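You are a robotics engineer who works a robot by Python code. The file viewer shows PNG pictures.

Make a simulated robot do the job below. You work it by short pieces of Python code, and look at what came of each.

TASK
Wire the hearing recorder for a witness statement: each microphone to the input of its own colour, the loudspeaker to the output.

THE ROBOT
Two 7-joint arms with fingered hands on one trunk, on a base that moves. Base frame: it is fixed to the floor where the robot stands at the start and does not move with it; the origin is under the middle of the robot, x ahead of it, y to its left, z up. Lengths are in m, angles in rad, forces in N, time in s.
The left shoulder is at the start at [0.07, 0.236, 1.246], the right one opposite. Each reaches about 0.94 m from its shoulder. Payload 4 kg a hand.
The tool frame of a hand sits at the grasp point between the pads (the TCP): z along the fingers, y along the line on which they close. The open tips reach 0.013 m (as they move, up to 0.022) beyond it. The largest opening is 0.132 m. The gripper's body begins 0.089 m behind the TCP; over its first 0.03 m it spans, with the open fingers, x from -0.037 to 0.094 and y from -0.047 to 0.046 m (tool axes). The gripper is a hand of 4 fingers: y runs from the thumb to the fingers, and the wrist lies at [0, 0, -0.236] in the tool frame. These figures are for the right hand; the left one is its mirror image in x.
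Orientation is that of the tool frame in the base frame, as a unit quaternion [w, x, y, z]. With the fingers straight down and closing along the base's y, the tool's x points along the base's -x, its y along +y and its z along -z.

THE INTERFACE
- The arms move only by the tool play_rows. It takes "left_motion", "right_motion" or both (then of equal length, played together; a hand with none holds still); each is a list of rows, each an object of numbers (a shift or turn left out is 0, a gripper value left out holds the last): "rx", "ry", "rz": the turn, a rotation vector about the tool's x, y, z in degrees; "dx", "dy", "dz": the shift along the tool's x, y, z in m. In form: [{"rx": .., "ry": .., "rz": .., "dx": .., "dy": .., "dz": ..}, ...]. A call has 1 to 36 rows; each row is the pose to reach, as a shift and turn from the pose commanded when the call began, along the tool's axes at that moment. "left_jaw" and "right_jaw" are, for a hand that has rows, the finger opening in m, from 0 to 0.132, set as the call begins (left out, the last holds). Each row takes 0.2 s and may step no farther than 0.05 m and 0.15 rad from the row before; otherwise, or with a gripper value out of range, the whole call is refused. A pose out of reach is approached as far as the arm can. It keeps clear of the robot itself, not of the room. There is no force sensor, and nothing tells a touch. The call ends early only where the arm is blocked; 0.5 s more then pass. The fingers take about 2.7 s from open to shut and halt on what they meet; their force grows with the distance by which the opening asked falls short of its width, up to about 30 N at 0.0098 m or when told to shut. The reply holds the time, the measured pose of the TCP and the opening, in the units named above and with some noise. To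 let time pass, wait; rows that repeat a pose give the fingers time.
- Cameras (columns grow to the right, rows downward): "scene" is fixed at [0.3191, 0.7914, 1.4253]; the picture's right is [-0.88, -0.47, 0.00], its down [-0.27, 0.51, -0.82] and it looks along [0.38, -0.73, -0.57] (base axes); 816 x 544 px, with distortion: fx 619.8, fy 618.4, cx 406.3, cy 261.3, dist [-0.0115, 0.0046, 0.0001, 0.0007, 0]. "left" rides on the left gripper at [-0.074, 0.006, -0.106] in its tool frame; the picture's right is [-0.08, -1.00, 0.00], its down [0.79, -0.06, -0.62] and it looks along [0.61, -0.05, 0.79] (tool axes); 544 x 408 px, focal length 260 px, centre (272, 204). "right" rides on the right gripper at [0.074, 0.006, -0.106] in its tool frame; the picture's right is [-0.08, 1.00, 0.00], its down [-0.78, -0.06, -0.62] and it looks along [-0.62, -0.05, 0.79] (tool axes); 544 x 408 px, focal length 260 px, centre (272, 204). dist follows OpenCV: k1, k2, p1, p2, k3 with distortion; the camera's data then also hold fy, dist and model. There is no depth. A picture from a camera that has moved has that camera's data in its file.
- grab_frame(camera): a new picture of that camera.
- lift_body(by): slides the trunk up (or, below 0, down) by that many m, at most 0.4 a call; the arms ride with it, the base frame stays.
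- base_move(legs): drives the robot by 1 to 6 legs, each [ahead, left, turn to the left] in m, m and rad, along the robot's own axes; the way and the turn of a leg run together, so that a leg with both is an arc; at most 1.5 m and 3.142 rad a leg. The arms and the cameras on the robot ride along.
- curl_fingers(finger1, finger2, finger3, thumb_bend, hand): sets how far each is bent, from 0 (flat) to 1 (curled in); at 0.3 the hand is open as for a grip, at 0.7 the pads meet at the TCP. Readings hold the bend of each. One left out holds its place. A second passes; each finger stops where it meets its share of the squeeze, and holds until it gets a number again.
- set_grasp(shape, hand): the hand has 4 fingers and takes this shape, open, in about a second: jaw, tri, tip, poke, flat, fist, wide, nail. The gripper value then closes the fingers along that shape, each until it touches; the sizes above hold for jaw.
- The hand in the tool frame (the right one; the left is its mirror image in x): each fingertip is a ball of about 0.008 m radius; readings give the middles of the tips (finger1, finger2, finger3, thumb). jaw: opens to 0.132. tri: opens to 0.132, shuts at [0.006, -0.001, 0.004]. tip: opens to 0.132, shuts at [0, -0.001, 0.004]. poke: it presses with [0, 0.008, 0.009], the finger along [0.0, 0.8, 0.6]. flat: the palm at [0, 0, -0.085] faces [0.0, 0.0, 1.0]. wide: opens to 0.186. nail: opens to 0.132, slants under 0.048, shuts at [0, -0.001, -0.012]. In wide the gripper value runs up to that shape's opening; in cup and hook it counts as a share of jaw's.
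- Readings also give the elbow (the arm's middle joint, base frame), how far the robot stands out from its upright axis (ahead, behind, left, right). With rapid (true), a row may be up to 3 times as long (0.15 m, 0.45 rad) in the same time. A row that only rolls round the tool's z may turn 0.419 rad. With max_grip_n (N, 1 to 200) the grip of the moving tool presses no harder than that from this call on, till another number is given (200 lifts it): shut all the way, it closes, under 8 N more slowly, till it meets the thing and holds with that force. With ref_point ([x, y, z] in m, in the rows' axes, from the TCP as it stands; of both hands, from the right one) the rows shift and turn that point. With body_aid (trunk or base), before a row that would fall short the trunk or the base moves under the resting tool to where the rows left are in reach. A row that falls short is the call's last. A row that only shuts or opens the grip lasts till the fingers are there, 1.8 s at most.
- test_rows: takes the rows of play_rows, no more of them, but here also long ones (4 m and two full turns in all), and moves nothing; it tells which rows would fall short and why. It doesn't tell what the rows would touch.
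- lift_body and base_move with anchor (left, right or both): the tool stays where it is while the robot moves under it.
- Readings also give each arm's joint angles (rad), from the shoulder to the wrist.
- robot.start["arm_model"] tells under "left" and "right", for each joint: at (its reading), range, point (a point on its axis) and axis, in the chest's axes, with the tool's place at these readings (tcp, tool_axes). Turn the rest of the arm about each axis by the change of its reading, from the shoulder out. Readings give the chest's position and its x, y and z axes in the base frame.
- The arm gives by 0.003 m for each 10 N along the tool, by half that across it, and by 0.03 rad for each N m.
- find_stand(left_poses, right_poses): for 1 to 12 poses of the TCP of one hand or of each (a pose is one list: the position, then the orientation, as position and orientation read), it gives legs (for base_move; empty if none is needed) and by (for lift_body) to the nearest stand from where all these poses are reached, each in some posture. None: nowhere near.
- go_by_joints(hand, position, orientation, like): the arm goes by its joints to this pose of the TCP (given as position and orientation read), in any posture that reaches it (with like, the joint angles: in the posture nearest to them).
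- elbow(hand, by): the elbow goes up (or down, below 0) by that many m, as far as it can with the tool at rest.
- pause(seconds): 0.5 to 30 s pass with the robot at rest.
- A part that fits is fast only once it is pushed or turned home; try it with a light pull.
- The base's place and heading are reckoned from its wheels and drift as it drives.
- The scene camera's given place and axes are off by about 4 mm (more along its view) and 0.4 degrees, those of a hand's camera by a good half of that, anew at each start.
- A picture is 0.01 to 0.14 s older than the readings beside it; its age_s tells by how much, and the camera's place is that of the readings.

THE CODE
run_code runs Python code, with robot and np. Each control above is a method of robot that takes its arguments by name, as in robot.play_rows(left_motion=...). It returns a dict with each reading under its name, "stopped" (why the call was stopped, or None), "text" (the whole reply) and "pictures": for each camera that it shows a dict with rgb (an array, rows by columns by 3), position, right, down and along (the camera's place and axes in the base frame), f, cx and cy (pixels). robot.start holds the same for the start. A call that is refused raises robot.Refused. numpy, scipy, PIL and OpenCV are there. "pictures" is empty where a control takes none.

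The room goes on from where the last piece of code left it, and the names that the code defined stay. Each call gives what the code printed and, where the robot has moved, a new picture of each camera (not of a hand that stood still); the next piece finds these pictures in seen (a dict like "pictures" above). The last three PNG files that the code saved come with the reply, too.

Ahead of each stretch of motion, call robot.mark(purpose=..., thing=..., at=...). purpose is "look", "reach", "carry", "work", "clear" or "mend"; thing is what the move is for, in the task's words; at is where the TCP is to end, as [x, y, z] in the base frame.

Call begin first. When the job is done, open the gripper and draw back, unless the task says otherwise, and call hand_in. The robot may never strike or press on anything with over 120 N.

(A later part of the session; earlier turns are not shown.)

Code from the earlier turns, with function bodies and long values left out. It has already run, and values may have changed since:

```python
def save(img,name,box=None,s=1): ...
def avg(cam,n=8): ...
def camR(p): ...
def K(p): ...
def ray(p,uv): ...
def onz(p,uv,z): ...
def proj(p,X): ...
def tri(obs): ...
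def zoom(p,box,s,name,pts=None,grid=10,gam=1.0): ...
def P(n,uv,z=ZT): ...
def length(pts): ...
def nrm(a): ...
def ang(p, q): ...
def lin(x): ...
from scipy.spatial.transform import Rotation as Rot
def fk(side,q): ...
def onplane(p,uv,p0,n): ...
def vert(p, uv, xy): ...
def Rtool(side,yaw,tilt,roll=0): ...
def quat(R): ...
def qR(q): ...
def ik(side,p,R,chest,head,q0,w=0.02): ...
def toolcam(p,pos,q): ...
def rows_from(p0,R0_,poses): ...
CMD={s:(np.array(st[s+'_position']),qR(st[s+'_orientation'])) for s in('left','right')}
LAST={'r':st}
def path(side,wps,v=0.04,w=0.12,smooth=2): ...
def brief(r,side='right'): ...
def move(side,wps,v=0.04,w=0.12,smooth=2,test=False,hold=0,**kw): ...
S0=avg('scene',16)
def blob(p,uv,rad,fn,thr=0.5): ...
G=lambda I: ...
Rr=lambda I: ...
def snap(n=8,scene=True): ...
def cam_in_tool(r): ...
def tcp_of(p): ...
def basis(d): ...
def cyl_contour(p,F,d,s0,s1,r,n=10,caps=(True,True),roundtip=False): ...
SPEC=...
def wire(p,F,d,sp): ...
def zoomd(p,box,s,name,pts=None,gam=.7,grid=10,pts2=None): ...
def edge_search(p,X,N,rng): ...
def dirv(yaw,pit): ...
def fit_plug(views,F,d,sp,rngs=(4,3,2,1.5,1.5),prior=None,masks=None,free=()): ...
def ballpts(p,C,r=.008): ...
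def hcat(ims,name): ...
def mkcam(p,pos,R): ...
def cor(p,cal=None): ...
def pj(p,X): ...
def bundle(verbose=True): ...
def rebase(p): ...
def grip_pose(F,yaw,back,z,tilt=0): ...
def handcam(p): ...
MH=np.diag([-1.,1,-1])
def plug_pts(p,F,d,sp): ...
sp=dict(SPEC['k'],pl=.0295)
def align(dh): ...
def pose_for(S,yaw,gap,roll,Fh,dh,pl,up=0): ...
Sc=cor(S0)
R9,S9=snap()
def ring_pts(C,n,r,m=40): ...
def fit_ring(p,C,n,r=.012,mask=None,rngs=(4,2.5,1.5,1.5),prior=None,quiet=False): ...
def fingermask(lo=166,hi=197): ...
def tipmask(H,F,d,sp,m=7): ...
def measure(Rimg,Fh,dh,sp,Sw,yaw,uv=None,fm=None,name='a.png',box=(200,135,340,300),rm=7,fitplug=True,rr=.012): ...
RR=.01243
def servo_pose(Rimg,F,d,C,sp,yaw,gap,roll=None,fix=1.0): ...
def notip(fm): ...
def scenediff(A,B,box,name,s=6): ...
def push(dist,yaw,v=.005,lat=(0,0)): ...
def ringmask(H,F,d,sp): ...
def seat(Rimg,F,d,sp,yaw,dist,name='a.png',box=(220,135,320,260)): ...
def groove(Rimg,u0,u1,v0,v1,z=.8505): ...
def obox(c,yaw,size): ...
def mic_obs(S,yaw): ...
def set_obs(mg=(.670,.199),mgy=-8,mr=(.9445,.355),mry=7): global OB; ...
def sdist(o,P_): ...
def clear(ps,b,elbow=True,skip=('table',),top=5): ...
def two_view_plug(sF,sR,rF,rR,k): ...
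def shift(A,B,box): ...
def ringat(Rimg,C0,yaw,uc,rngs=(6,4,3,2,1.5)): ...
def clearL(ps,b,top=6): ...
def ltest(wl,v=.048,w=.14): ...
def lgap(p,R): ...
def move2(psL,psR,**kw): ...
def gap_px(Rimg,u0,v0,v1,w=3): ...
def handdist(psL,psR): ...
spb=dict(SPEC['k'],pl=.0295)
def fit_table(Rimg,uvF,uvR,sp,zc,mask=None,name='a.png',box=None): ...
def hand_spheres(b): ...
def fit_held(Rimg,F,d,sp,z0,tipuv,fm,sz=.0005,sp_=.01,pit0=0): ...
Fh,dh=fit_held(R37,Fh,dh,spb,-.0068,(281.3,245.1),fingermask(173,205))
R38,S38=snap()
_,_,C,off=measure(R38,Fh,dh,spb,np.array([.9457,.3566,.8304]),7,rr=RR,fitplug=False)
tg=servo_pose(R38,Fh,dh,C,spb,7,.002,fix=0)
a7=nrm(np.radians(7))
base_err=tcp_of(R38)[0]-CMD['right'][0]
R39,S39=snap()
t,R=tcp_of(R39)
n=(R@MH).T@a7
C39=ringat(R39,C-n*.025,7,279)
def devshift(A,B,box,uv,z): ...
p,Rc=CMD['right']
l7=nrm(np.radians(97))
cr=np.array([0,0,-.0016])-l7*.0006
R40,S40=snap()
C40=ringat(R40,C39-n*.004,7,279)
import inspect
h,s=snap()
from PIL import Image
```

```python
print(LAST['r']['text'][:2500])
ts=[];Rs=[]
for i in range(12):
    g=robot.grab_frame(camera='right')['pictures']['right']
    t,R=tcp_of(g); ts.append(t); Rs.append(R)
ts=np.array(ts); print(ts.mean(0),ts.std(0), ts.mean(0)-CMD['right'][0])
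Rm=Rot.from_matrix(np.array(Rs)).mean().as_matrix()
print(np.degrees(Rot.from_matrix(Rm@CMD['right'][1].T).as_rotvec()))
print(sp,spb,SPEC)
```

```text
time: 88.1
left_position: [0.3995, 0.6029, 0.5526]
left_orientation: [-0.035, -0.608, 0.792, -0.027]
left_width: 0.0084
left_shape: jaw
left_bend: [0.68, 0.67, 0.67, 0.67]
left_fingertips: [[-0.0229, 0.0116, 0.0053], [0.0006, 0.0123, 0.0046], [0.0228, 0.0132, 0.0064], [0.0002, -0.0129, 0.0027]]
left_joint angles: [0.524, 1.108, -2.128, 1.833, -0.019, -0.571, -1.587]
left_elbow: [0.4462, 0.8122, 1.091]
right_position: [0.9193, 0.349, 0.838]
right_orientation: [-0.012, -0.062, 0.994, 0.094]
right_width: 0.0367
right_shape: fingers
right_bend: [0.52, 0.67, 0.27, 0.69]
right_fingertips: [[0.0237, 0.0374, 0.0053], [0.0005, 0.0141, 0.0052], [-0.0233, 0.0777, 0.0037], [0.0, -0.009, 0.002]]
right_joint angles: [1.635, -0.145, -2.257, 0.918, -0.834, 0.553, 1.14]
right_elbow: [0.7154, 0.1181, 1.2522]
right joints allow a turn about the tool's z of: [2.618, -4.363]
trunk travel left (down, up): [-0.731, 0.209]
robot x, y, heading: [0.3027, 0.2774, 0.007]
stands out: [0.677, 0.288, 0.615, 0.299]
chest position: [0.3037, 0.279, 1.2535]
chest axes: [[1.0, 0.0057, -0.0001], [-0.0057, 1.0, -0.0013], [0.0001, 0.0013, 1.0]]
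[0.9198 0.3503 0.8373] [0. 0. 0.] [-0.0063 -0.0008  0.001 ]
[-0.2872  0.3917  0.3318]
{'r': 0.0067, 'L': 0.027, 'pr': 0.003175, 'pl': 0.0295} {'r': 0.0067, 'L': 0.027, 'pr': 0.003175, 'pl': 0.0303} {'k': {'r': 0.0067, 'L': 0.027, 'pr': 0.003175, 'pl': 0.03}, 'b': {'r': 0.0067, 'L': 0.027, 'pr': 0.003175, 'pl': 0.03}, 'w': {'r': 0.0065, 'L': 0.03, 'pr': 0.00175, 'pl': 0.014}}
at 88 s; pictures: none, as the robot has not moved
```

```python
p,R=CMD['right']; Rw=R@MH
tgt=p+Rw@np.array([-.0068-.0075,0,-.0037])
robot.mark(purpose='mend',thing='blue plug in the red microphone',at=list(map(float,tgt)))
push(-.0062,7,v=.007)
r=robot.curl_fingers(finger2=.62,thumb_bend=.62,hand='right'); LAST['r']=r; brief(r)
move('right',[(tgt,R)],v=.006)
R41,S41=snap()
C41=ringat(R41,np.array([.036,.0022,-.004]),7,276)
zoomd(handcam(R41),(200,120,350,290),6,'a.png',proj(handcam(R41),ring_pts(C41,np.array([1.,0,0]),RR)[0]))
print(devshift(S0,S41,(113,295,127,311),(120,303),.88) if False else '')
```

```text
t 88.8 stopped None pos [0.9191, 0.3494, 0.8375] err [-0.0008 -0.0009  0.0013] rot [-0.07  0.15  0.18] w 0.0367 bend [0.52, 0.67, 0.26, 0.69]
  tips [[0.0237, 0.0374, 0.0053], [0.0005, 0.0141, 0.0052], [-0.0239, 0.0789, 0.0027], [0.0, -0.009, 0.002]] q [1.642, -0.129, -2.243, 0.951, -0.834, 0.527, 1.148] elbow [0.7149, 0.1141, 1.2602] chest [0.3053, 0.2787, 1.2545]
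t 90.8 stopped None pos [0.9202, 0.3556, 0.8351] err [ 0.0003  0.0053 -0.0011] rot [-0.17 -0.09  0.28] w 0.0545 bend [0.52, 0.62, 0.25, 0.59]
  tips [[0.0237, 0.0374, 0.0053], [0.0, 0.0211, 0.0049], [-0.023, 0.0799, 0.0033], [0.0003, -0.0272, 0.0036]] q [1.637, -0.136, -2.244, 0.946, -0.831, 0.522, 1.15] elbow [0.714, 0.1191, 1.2552] chest [0.3072, 0.2812, 1.2549]
t 91.9 stopped None pos [0.9121, 0.3528, 0.8307] err [ 0.0003  0.0028 -0.002 ] rot [-0.16 -0.21  0.26] w 0.0514 bend [0.52, 0.62, 0.25, 0.61]
  tips [[0.0237, 0.0374, 0.0053], [0.0, 0.0211, 0.0049], [-0.023, 0.0799, 0.0033], [-0.0001, -0.0251, 0.0043]] q [1.639, -0.117, -2.229, 0.991, -0.833, 0.489, 1.162] elbow [0.7143, 0.1098, 1.2571] chest [0.3069, 0.2807, 1.2549]
ring [ 0.0344 -0.0006 -0.0009] rms 0.05 n 29
   world [0.9469 0.3575 0.8292] err [ 0.001   0.0036 -0.0023]
at 92 s; pictures: scene, right, a.png
```

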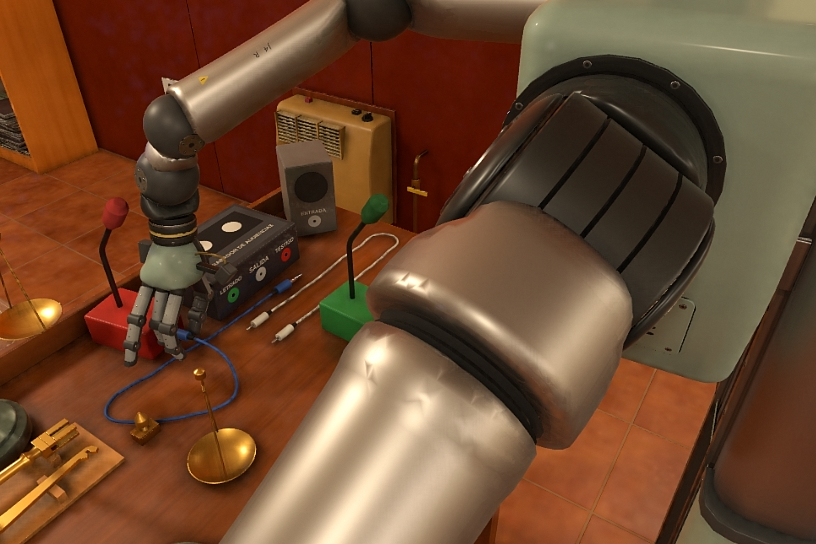

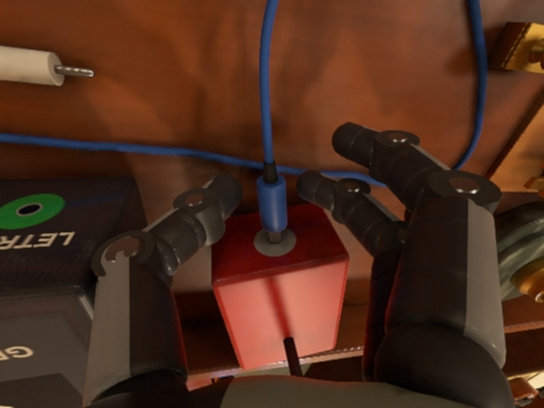

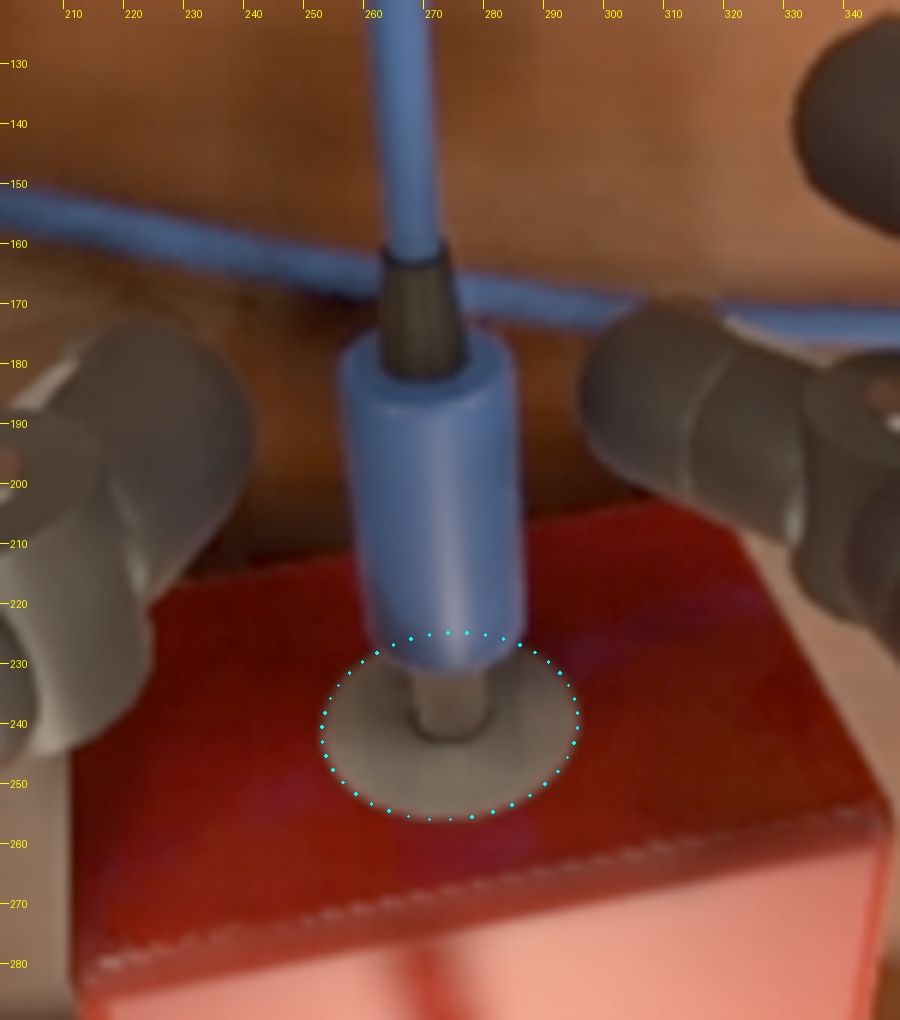

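```python
r=robot.pause(seconds=1.0); LAST['r']=r; brief(r); print(r['robot x, y, heading'] if 'robot x, y, heading' in r else r.keys())
R42,S42=snap()
C42=ringat(R42,C41,7,274)
print((C42-C41)*1e3)
H=handcam(R42)
F42,d42,_,E=fit_plug([H],np.array([.021,-.001,-.002]),np.array([1.,0,0]),spb,rngs=(3,2,1.5,1.5),masks=[lambda e:e[:,1]<236])
zoomd(H,(220,140,330,270),8,'a.png',wire(H,F42,d42,spb))
```

```text
t 92.9 stopped None pos [0.9132, 0.3492, 0.8321] err [ 0.0014 -0.0008 -0.0006] rot [-0.28 -0.19  0.04] w 0.042 bend [0.52, 0.62, 0.25, 0.64]
  tips [[0.0237, 0.0374, 0.0053], [0.0, 0.0211, 0.0049], [-0.023, 0.0799, 0.0033], [-0.0005, -0.0144, 0.0004]] q [1.641, -0.115, -2.231, 0.993, -0.834, 0.489, 1.164] elbow [0.7159, 0.1084, 1.2567] chest [0.3065, 0.2793, 1.2543]
[0.3027, 0.2773, 0.007]
ring [ 0.0346  0.0031 -0.0026] rms 0.05 n 23
   world [0.9468 0.3575 0.8291] err [ 0.001  -0.0002 -0.0015]
[ 0.2862  3.6981 -1.677 ]
F [ 0.0416 -0.0012 -0.0224] yaw -0.63 pitch -21.2 rms 0.04 {}
at 93 s; pictures: scene, right, a.png
```

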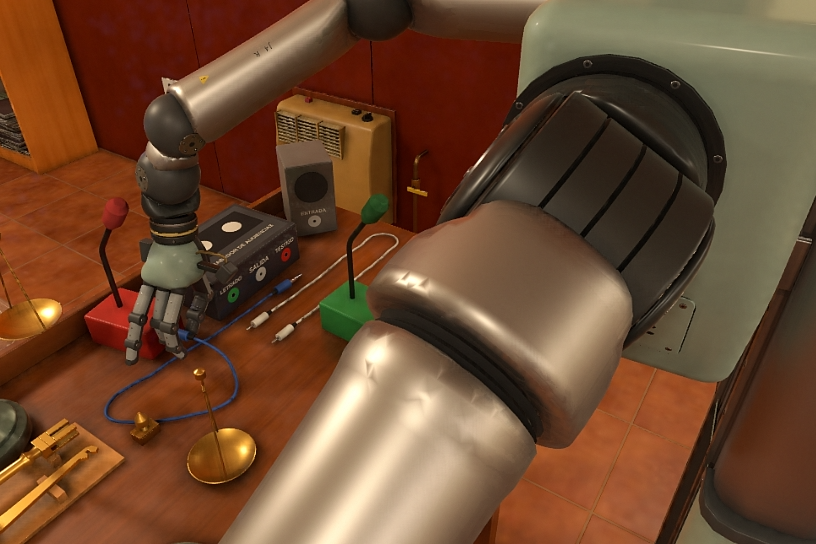

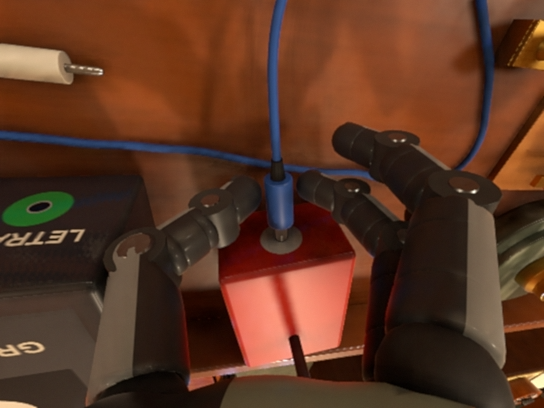

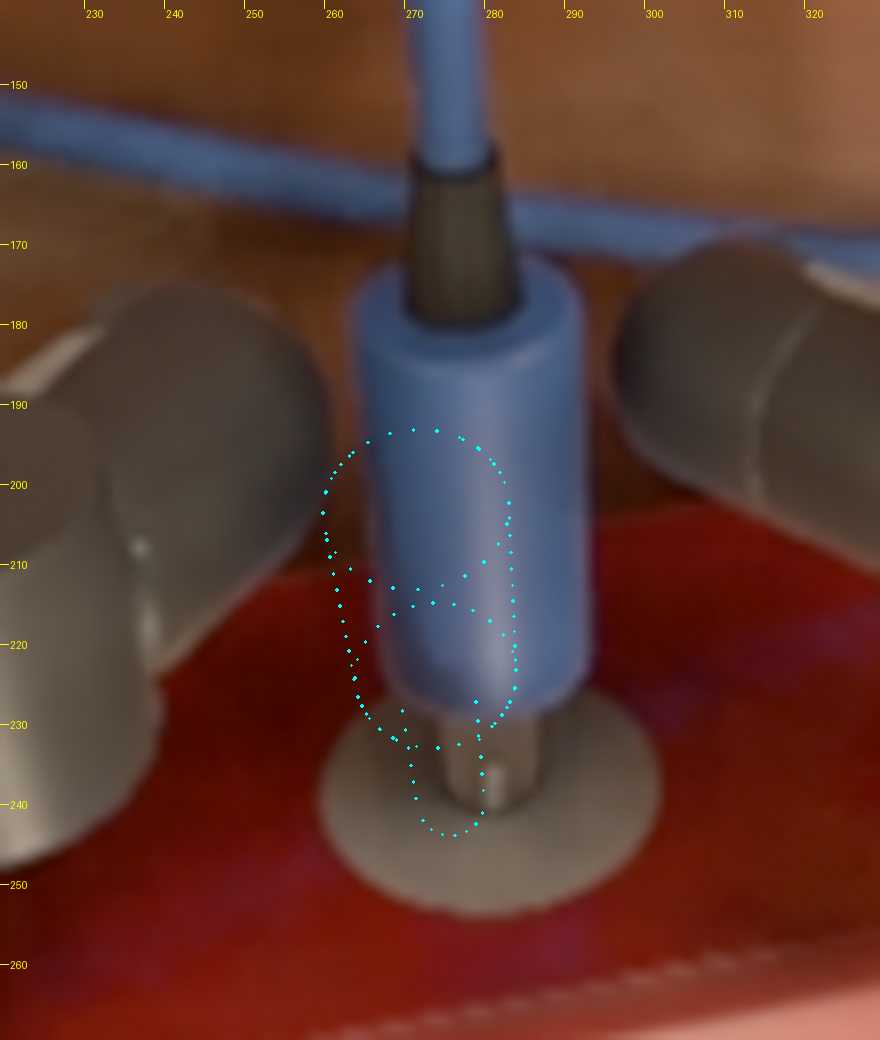

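```python
for k,o in OB.items(): print(k,o)
box=(150,230,270,350)
ims=[Image.fromarray(S['rgb']).crop(box).resize((600,600),Image.BICUBIC) for S in (S0,S40,S41,S42)]
W=Image.new('RGB',(1200,1200))
for i,im in enumerate(ims): W.paste(Image.fromarray((255*(np.array(im)/255.)**.6).astype(np.uint8)),((i%2)*600,(i//2)*600))
W.save('/tmp/b.png')
ims=[Image.fromarray(S['rgb']).crop((60,150,300,408)).resize((600,645),Image.BICUBIC) for S in (R40,R41,R42)]
W=Image.new('RGB',(1800,645))
for i,im in enumerate(ims): W.paste(Image.fromarray((255*(np.array(im)/255.)**.6).astype(np.uint8)),(i*600,0))
W.save('/tmp/c.png')
```

```text
rec ('box', array([0.9787, 0.182 , 0.838 ]), array([[ 0.9992,  0.0393,  0.    ],
       [-0.0393,  0.9992, -0.    ],
       [-0.    ,  0.    ,  1.    ]]), array([0.0685, 0.0995, 0.0375]))
spk ('box', array([ 0.9635, -0.0275,  0.872 ]), array([[ 0.7193,  0.6947,  0.    ],
       [-0.6947,  0.7193, -0.    ],
       [-0.    ,  0.    ,  1.    ]]), array([0.048, 0.041, 0.072]))
pan ('cap', array([0.729, 0.486, 0.8  ]), array([0.729, 0.486, 0.81 ]), 0.046)
stem ('cap', array([0.727, 0.485, 0.8  ]), array([0.727, 0.485, 0.96 ]), 0.01)
pan2 ('cap', array([0.97, 0.5 , 0.95]), array([0.97, 0.5 , 1.2 ]), 0.06)
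table ('box', array([0.835, 0.4  , 0.775]), array([[ 0.9947,  0.1028,  0.    ],
       [-0.1028,  0.9947, -0.    ],
       [-0.    ,  0.    ,  1.    ]]), array([0.29 , 0.49 , 0.025]))
gbase ('box', array([0.7125, 0.1928, 0.826 ]), array([[ 0.9903,  0.1392,  0.    ],
       [-0.1392,  0.9903, -0.    ],
       [-0.    ,  0.    ,  1.    ]]), array([0.055, 0.037, 0.026]))
gneck ('cap', array([0.7333, 0.1899, 0.85  ]), array([0.7333, 0.1899, 0.95  ]), 0.005)
gneck2 ('cap', array([0.7333, 0.1899, 0.95  ]), array([0.7045, 0.194 , 0.992 ]), 0.005)
ghead ('cap', array([0.7006, 0.1945, 0.999 ]), array([0.6828, 0.197 , 1.028 ]), 0.018)
rbase ('box', array([1.0011, 0.3612, 0.826 ]), array([[ 0.9925, -0.1219,  0.    ],
       [ 0.1219,  0.9925,  0.    ],
       [ 0.    ,  0.    ,  1.    ]]), array([0.055, 0.037, 0.026]))
rneck ('cap', array([1.0219, 0.3638, 0.85  ]), array([1.0219, 0.3638, 0.95  ]), 0.005)
rneck2 ('cap', array([1.0219, 0.3638, 0.95  ]), array([0.9931, 0.3602, 0.992 ]), 0.005)
rhead ('cap', array([0.9892, 0.3597, 0.999 ]), array([0.9713, 0.3575, 1.028 ]), 0.018)
base2 ('cap', array([0.662, 0.635, 0.8  ]), array([0.662, 0.635, 0.81 ]), 0.075)
pan3 ('cap', array([0.746, 0.746, 0.8  ]), array([0.746, 0.746, 0.95 ]), 0.05)
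at 93 s; pictures: b.png, c.png
```

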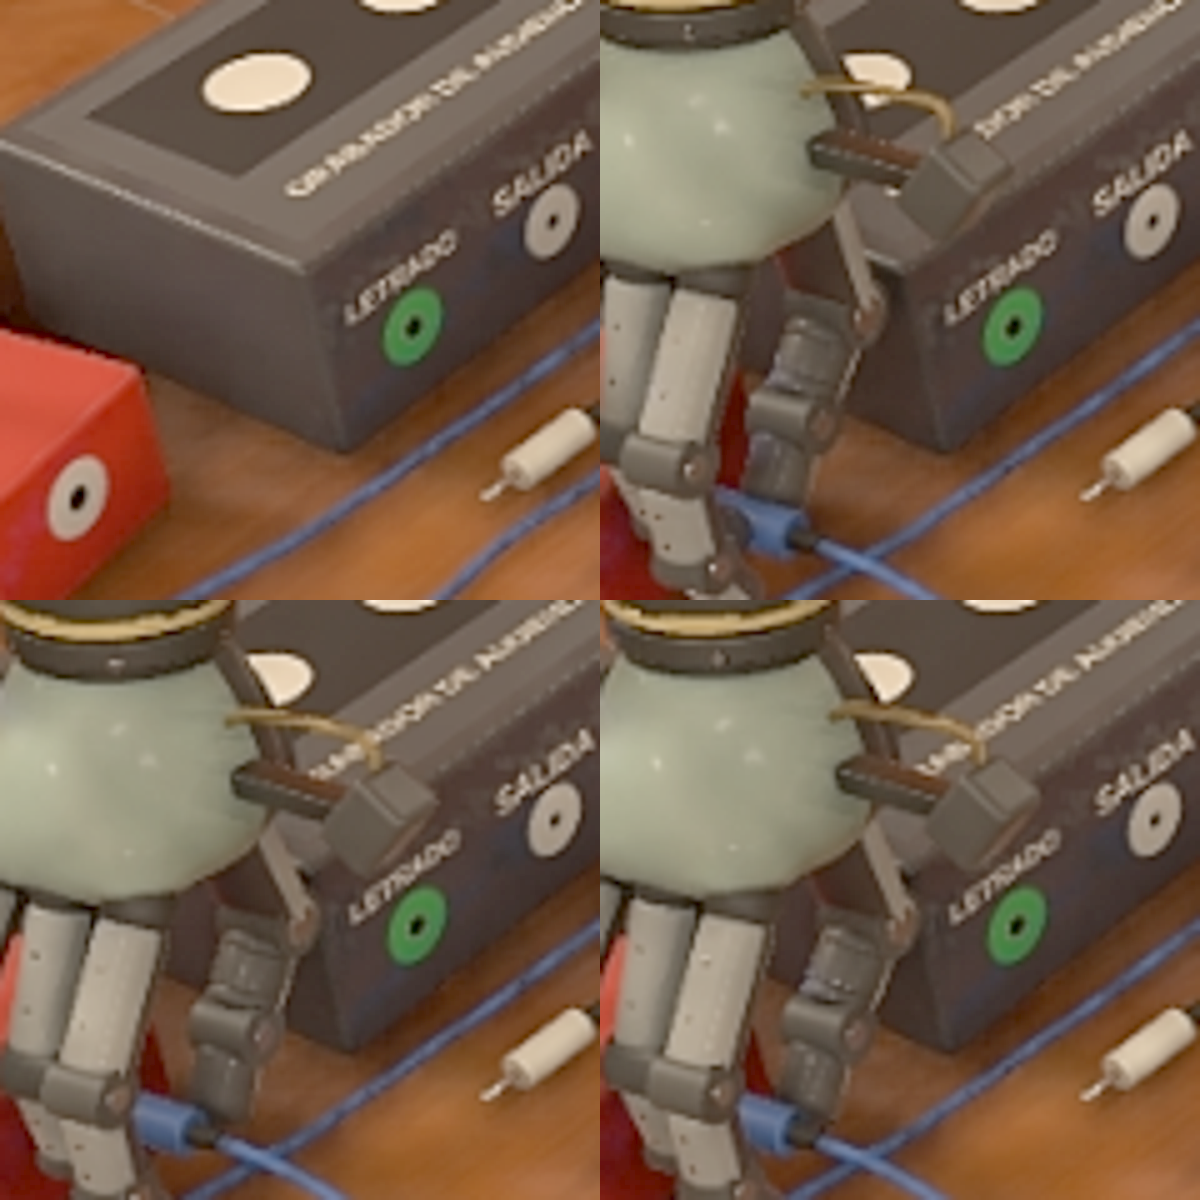

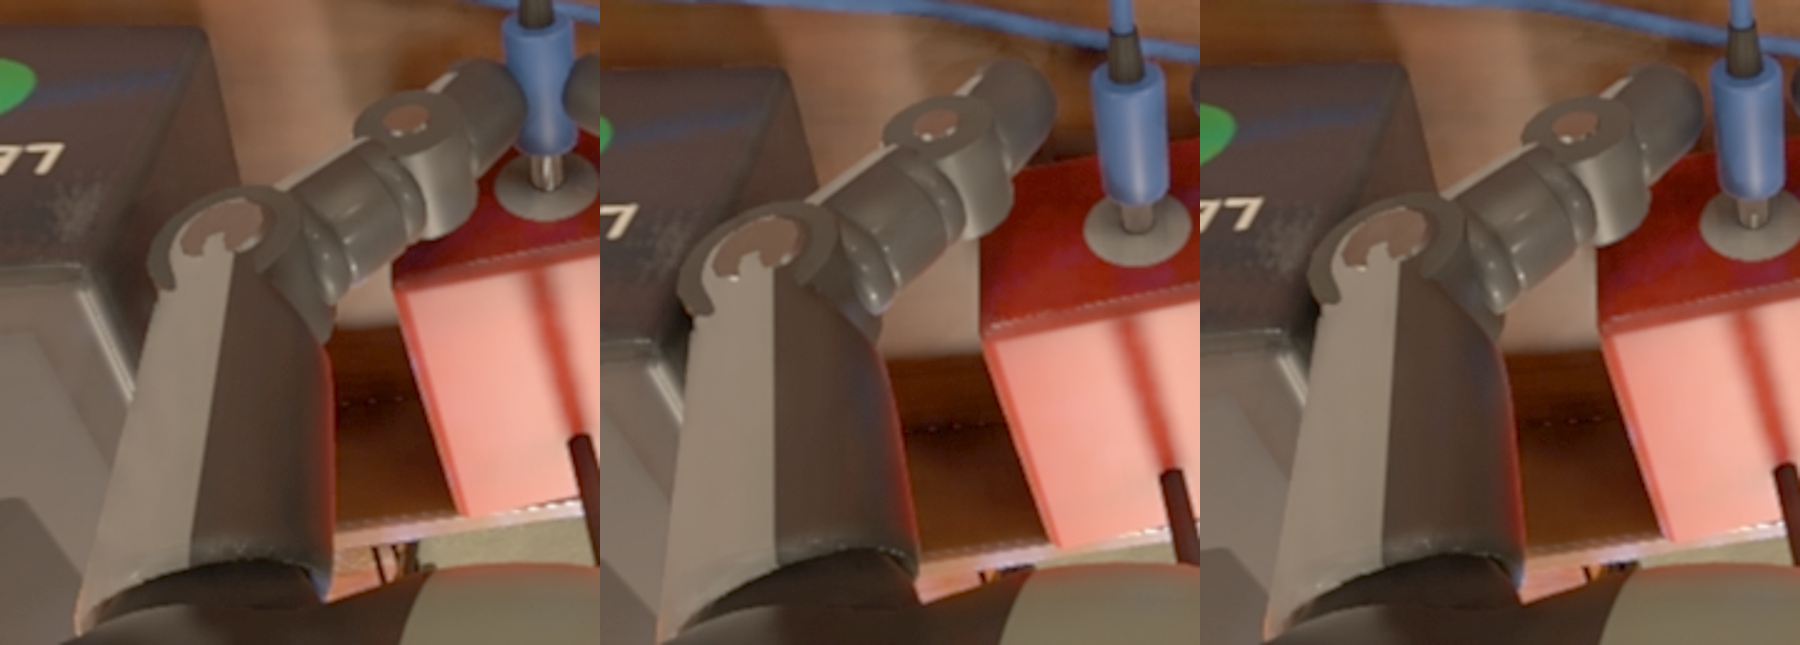

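```python
r=robot.curl_fingers(finger2=.8,thumb_bend=.8,hand='right'); LAST['r']=r; brief(r)
R43,S43=snap()
C43=ringat(R43,C42,7,280); print((C43-C42)*1e3)
zoomd(handcam(R43),(220,140,340,270),8,'a.png',proj(handcam(R43),ring_pts(C43,np.array([1.,0,0]),RR)[0]))
print('rec',devshift(S0,S43,(275,245,298,268),(286,256),.83))
```

```text
t 93.9 stopped None pos [0.9129, 0.3489, 0.831] err [ 0.0011 -0.0011 -0.0017] rot [-0.28 -0.19  0.04] w 0.04 bend [0.52, 0.69, 0.25, 0.67]
  tips [[0.0237, 0.0374, 0.0053], [0.0, 0.0116, 0.0021], [-0.023, 0.0799, 0.0033], [-0.0001, -0.0133, 0.0031]] q [1.639, -0.113, -2.229, 0.995, -0.834, 0.487, 1.164] elbow [0.7159, 0.1084, 1.2567] chest [0.3064, 0.2795, 1.2543]
ring [ 0.035   0.0009 -0.0012] rms 0.08 n 26
   world [0.9467 0.3548 0.8289] err [ 0.0003 -0.0005 -0.0025]
[ 0.3641 -2.1733  1.3206]
rec (array([ 0.    , -0.0004,  0.    ]), 0.966)
at 94 s; pictures: scene, a.png
```

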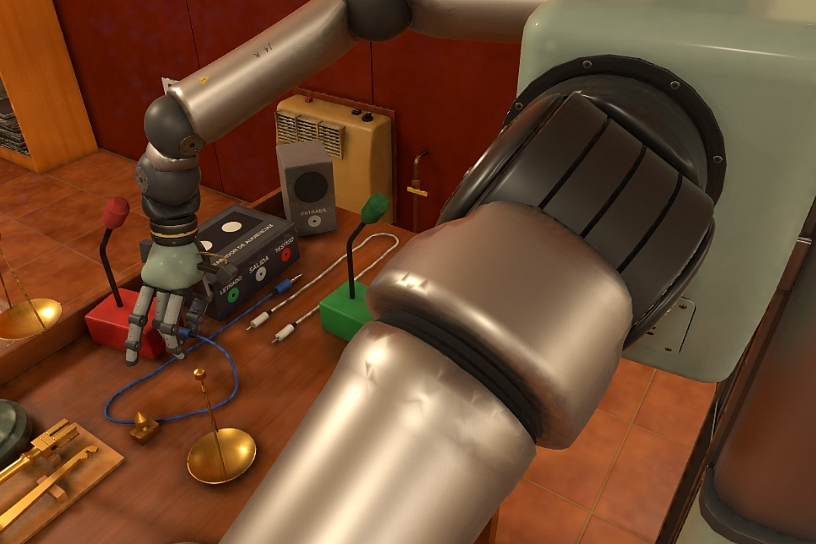

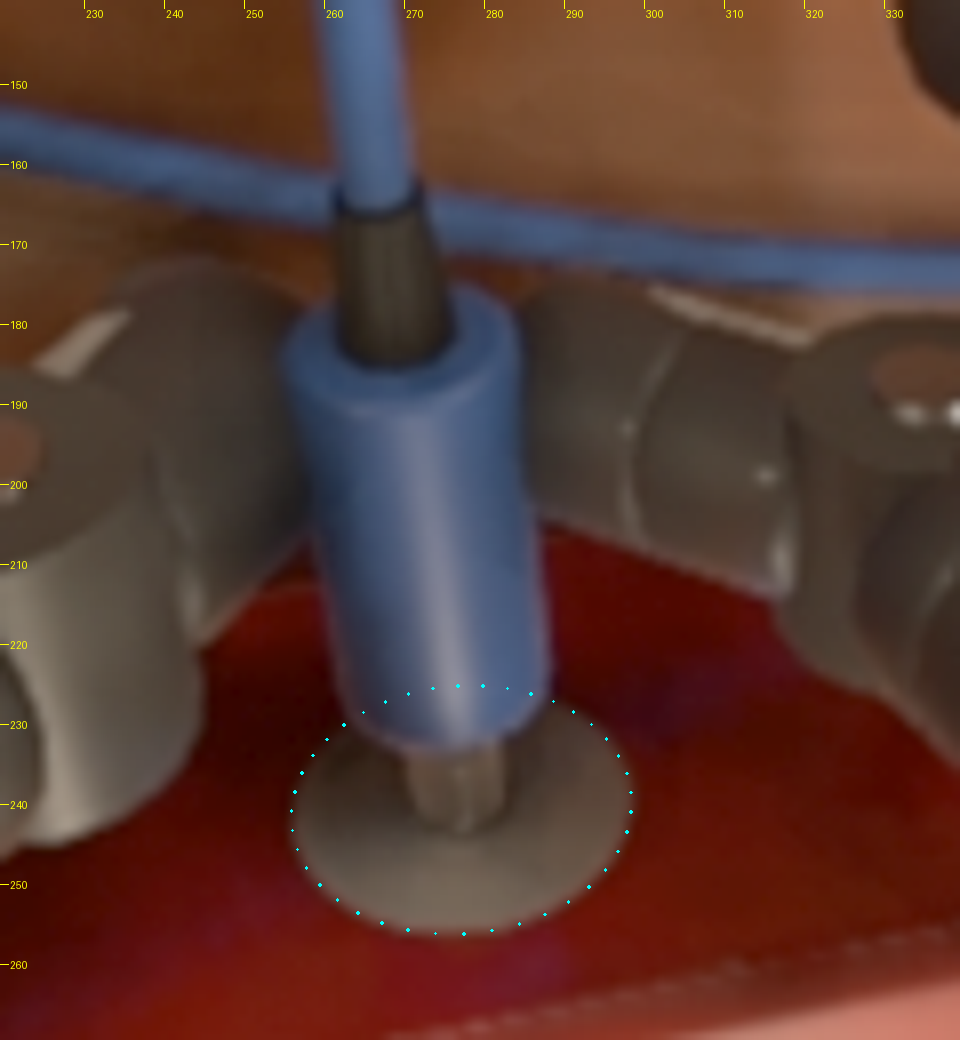

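```python
def fit_in(Rimg,C,gap0,sp,yaw0=0,pit0=0,mask=None,sC=.0003):
    H=handcam(Rimg); d=dirv(np.radians(yaw0),np.radians(pit0)); F=C-d*gap0
    def pri(F,d):
        v=C-F; return (v-d*(v@d))/sC
    F,d,_,E=fit_plug([H],F,d,sp,rngs=(4,3,2,1.5,1.5),masks=[mask],prior=pri)
    print('  gap',round((C-F)@d*1e3,2),'at x=0:',(F-d*F[0]/d[0]).round(4)); return F,d,E
vC=lambda Rimg,C:proj(handcam(Rimg),C)[1]
F42,d42,E=fit_in(R42,C42,.0135,spb,mask=lambda e:e[:,1]<236)
zoomd(handcam(R42),(220,140,340,270),6,'a.png',wire(handcam(R42),F42,d42,spb))
F43,d43,E=fit_in(R43,C43,.0135,spb,yaw0=3,pit0=-3,mask=lambda e:e[:,1]<238)
zoomd(handcam(R43),(220,140,340,270),6,'b.png',wire(handcam(R43),F43,d43,spb))
for Rimg in(R42,R43):
    t,R=tcp_of(Rimg); print('n in hand',(R@MH).T@nrm(np.radians(7)))
print('red neck',devshift(S0,S43,(113,295,127,311),(120,303),.853), 'corner',devshift(S0,S43,(80,305,100,345),(88,320),.84),'head',devshift(S0,S43,(98,192,135,235),(116,212),1.01))
ims=[Image.fromarray(S['rgb']).crop((190,190,380,390)).resize((760,800),Image.BICUBIC) for S in (R42,R43)]; hcat(ims,'c.png')
```

```text
F [0.015  0.0035 0.0015] yaw -1.2 pitch -11.59 rms 0.21 {}
  gap 20.11 at x=0: [0.     0.0039 0.0046]
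F [0.0184 0.0007 0.0009] yaw 1.06 pitch -7.26 rms 0.35 {}
  gap 16.78 at x=0: [0.     0.0003 0.0033]
n in hand [1.     0.0015 0.0048]
n in hand [1.     0.0009 0.0056]
red neck (array([ 0.0001, -0.0006,  0.    ]), 0.994) corner (array([-0.0006,  0.    ,  0.    ]), 0.984) head (array([-0.0002, -0.0005,  0.    ]), 0.922)
at 94 s; pictures: a.png, b.png, c.png
```

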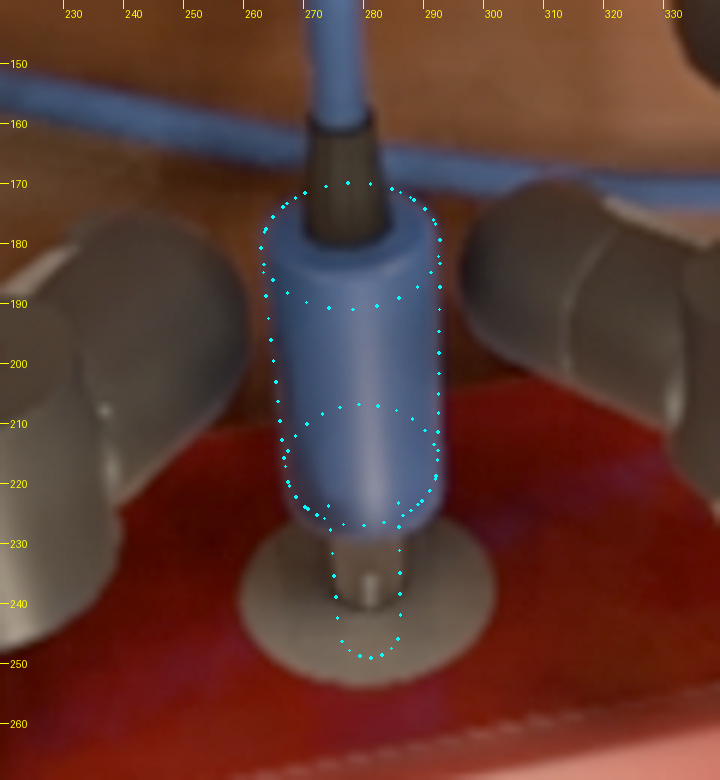

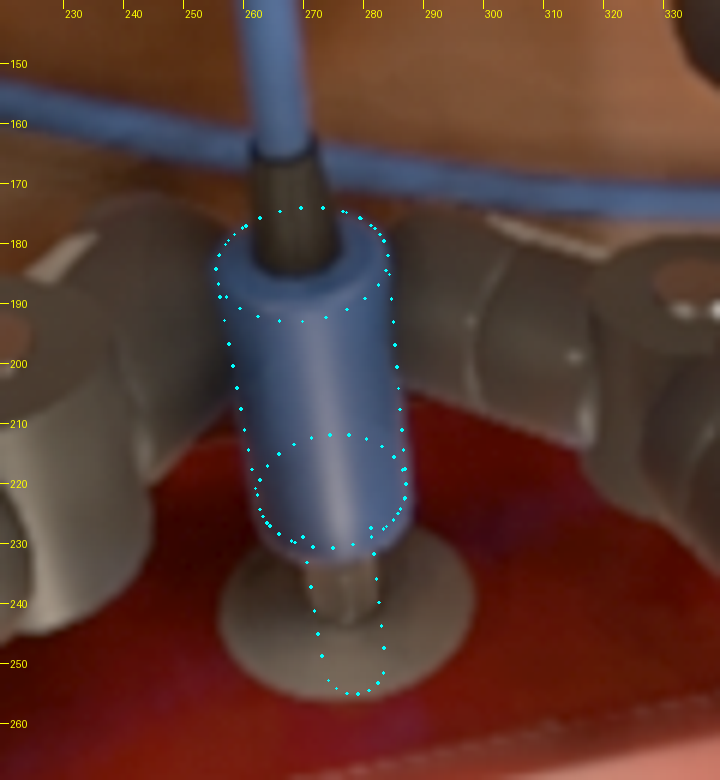

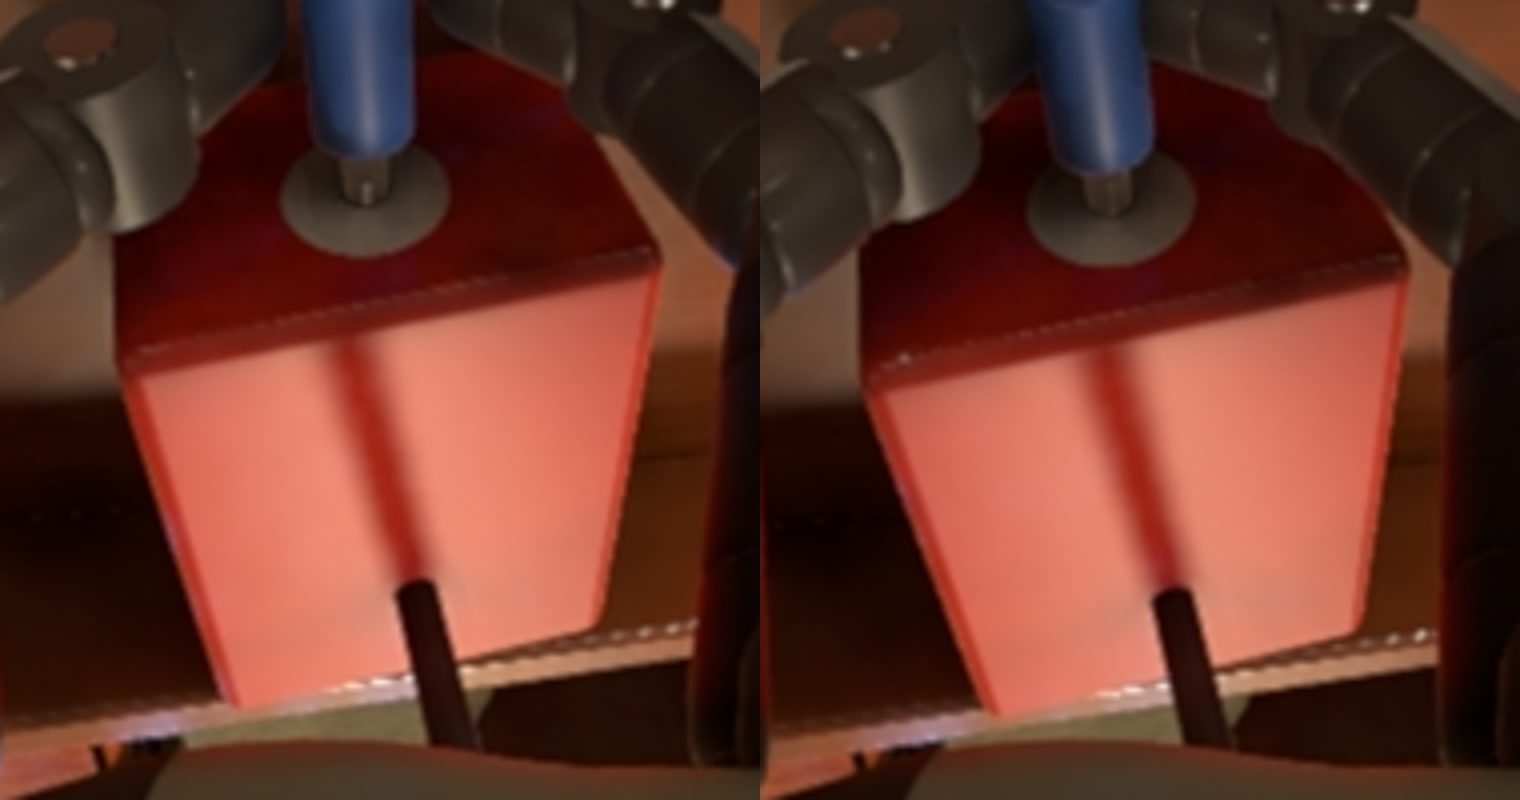

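```python
zoom(R43,(90,160,250,330),4,'b.png',gam=.6)
p,R=CMD['right']; a=np.radians(7.3); Rw=R@MH
p1=p+Rw@np.array([.001,.0018,-.0012]); p2=p1+nrm(a)*.008
robot.mark(purpose='work',thing='blue plug into the red microphone',at=list(map(float,p2+nrm(a)*.008)))
move('right',[(p1,R),(p2,R)],v=.003)
R44,S44=snap()
C44=ringat(R44,C43-[.006,.001,0],7.5,277); print((C44-C43)*1e3)
zoomd(handcam(R44),(220,140,340,270),8,'a.png',proj(handcam(R44),ring_pts(C44,np.array([1.,0,0]),RR)[0]))
print('red neck',devshift(S0,S44,(113,295,127,311),(120,303),.853))
```

```text
t 95.2 stopped None pos [0.9162, 0.3519, 0.8302] err [-0.0043 -0.0012 -0.0016] rot [-0.31  0.26  0.08] w 0.04 bend [0.52, 0.7, 0.25, 0.67]
  tips [[0.0237, 0.0374, 0.0053], [0.0, 0.0116, 0.0021], [-0.023, 0.0799, 0.0033], [-0.0003, -0.0121, 0.0026]] q [1.627, -0.138, -2.243, 0.941, -0.836, 0.518, 1.148] elbow [0.7154, 0.1149, 1.253] chest [0.3044, 0.2805, 1.2548]
ring [ 0.0314 -0.0007  0.0001] rms 0.06 n 27
   world [0.9475 0.3549 0.8293] err [-0.0041 -0.0014 -0.0022]
[-3.6495 -1.6019  1.3118]
red neck (array([ 0.0001, -0.0006,  0.    ]), 0.994)
at 95 s; pictures: scene, right, b.png, a.png
```

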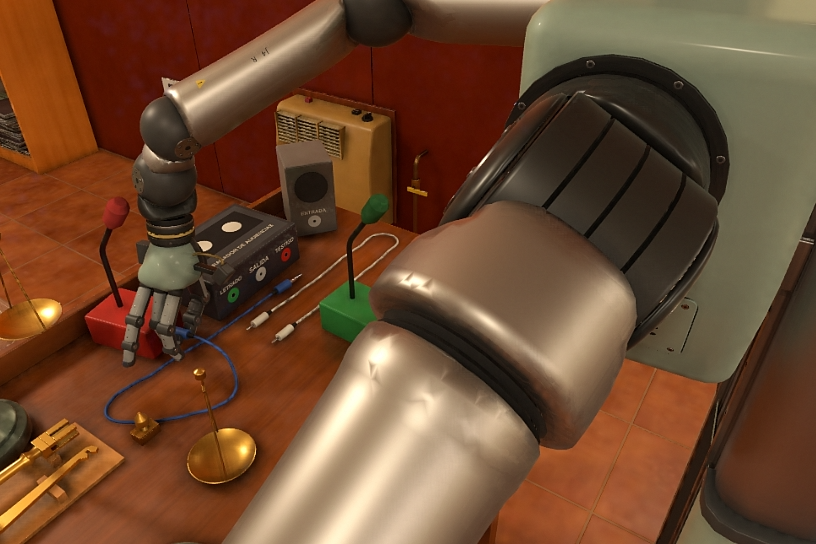

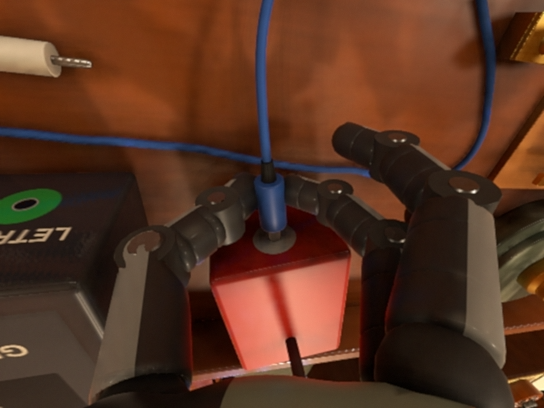

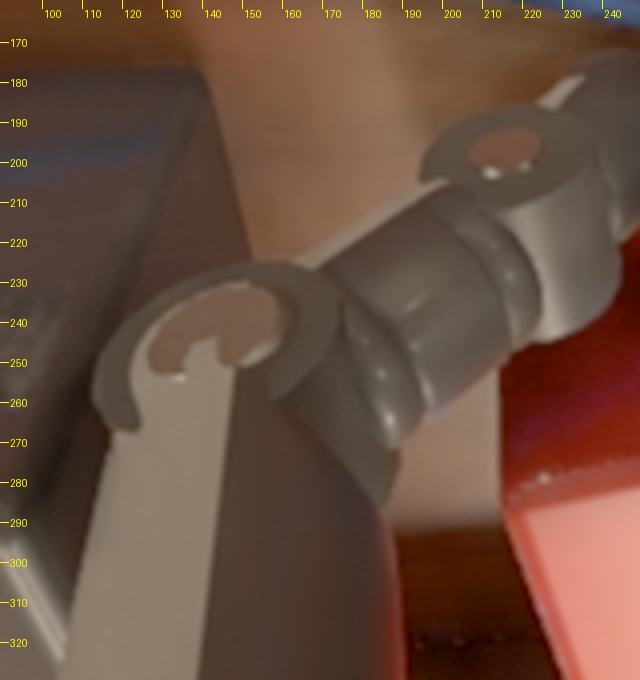

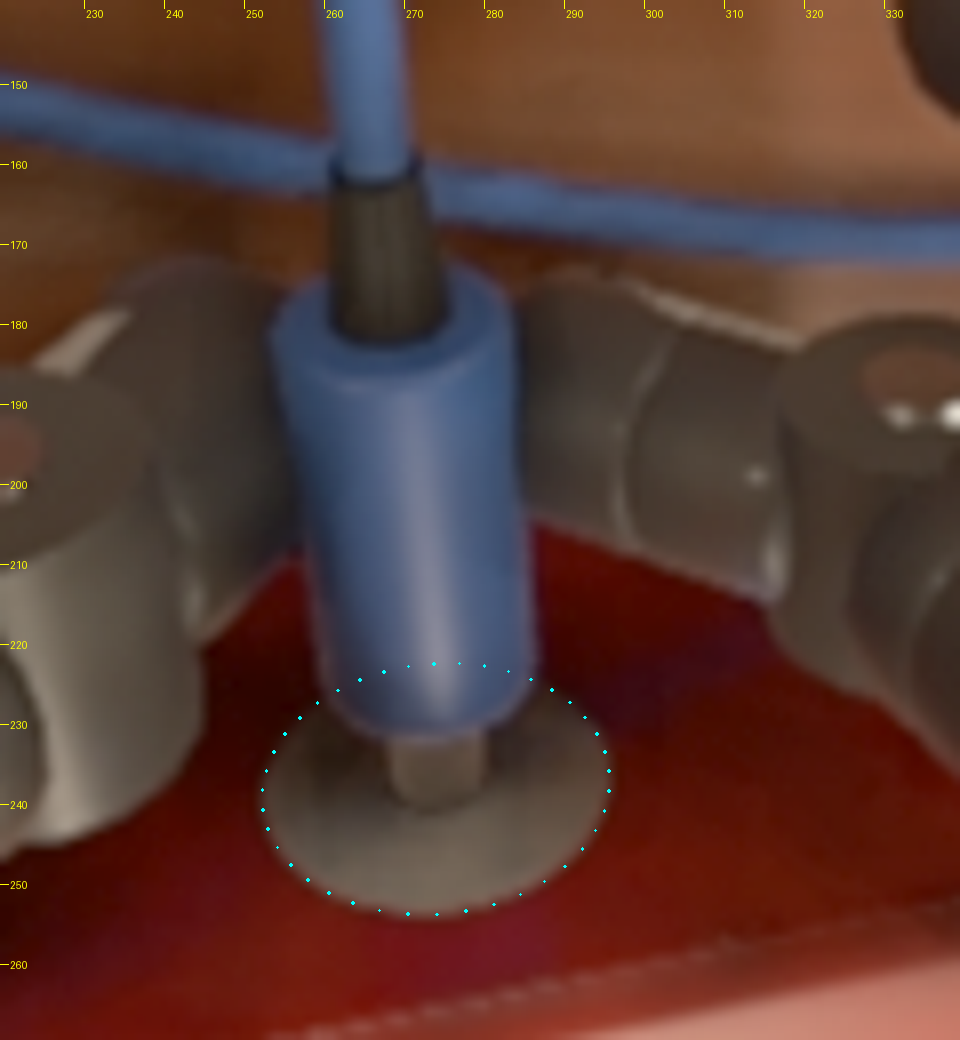

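```python
p,R=CMD['right']; Rw=R@MH
tgt=p+Rw@np.array([-.0054-.0035,-.002,.0031])
robot.mark(purpose='mend',thing='blue plug in the red microphone',at=list(map(float,tgt)))
push(-.0048,7.3,v=.007)
r=robot.curl_fingers(finger2=.635,thumb_bend=.655,hand='right'); LAST['r']=r; brief(r)
move('right',[(tgt,R)],v=.006)
R45,S45=snap()
C45=ringat(R45,np.array([.035,.0013,-.0045]),7.5,277)
zoomd(handcam(R45),(220,130,340,260),8,'a.png',proj(handcam(R45),ring_pts(C45,np.array([1.,0,0]),RR)[0]))
for Ri,u in((R42,280),(R43,276),(R44,273),(R45,277)): print(gap_px(Ri,u,222,262))
```

```text
t 95.7 stopped None pos [0.9157, 0.3516, 0.8302] err [-0.     -0.0009 -0.0016] rot [-0.4  -0.09  0.05] w 0.04 bend [0.52, 0.7, 0.25, 0.67]
  tips [[0.0237, 0.0374, 0.0053], [0.0, 0.0116, 0.0021], [-0.023, 0.0799, 0.0033], [-0.0003, -0.0121, 0.0026]] q [1.63, -0.126, -2.232, 0.965, -0.836, 0.497, 1.155] elbow [0.7164, 0.112, 1.2565] chest [0.3073, 0.2801, 1.2548]
t 97.5 stopped None pos [0.9156, 0.3503, 0.8308] err [-0.0001 -0.0022 -0.001 ] rot [-0.16 -0.19  0.04] w 0.045 bend [0.52, 0.63, 0.25, 0.65]
  tips [[0.0237, 0.0374, 0.0053], [0.0, 0.0201, 0.0046], [-0.023, 0.0799, 0.0033], [-0.0003, -0.0178, 0.0041]] q [1.634, -0.122, -2.232, 0.97, -0.836, 0.496, 1.155] elbow [0.7164, 0.1122, 1.2588] chest [0.307, 0.2801, 1.2548]
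t 98.0 stopped None pos [0.9132, 0.3485, 0.8338] err [ 0.0012 -0.001  -0.0007] rot [-0.16 -0.19  0.04] w 0.0448 bend [0.52, 0.63, 0.25, 0.65]
  tips [[0.0237, 0.0374, 0.0053], [0.0, 0.0201, 0.0046], [-0.023, 0.0799, 0.0033], [-0.0003, -0.0178, 0.0041]] q [1.642, -0.105, -2.222, 1.005, -0.84, 0.48, 1.161] elbow [0.7161, 0.1059, 1.26] chest [0.3071, 0.2802, 1.2548]
ring [ 0.0354  0.0014 -0.0035] rms 0.05 n 29
   world [0.947  0.3563 0.8306] err [ 0.0002  0.0004 -0.0006]
(np.float64(241.8), np.float64(253.75), np.float64(11.95))
(np.float64(244.7), np.float64(255.95), np.float64(11.25))
(np.float64(241.65), np.float64(253.85), np.float64(12.2))
(np.float64(241.9), np.float64(253.55), np.float64(11.65))
at 98 s; pictures: scene, right, a.png
```

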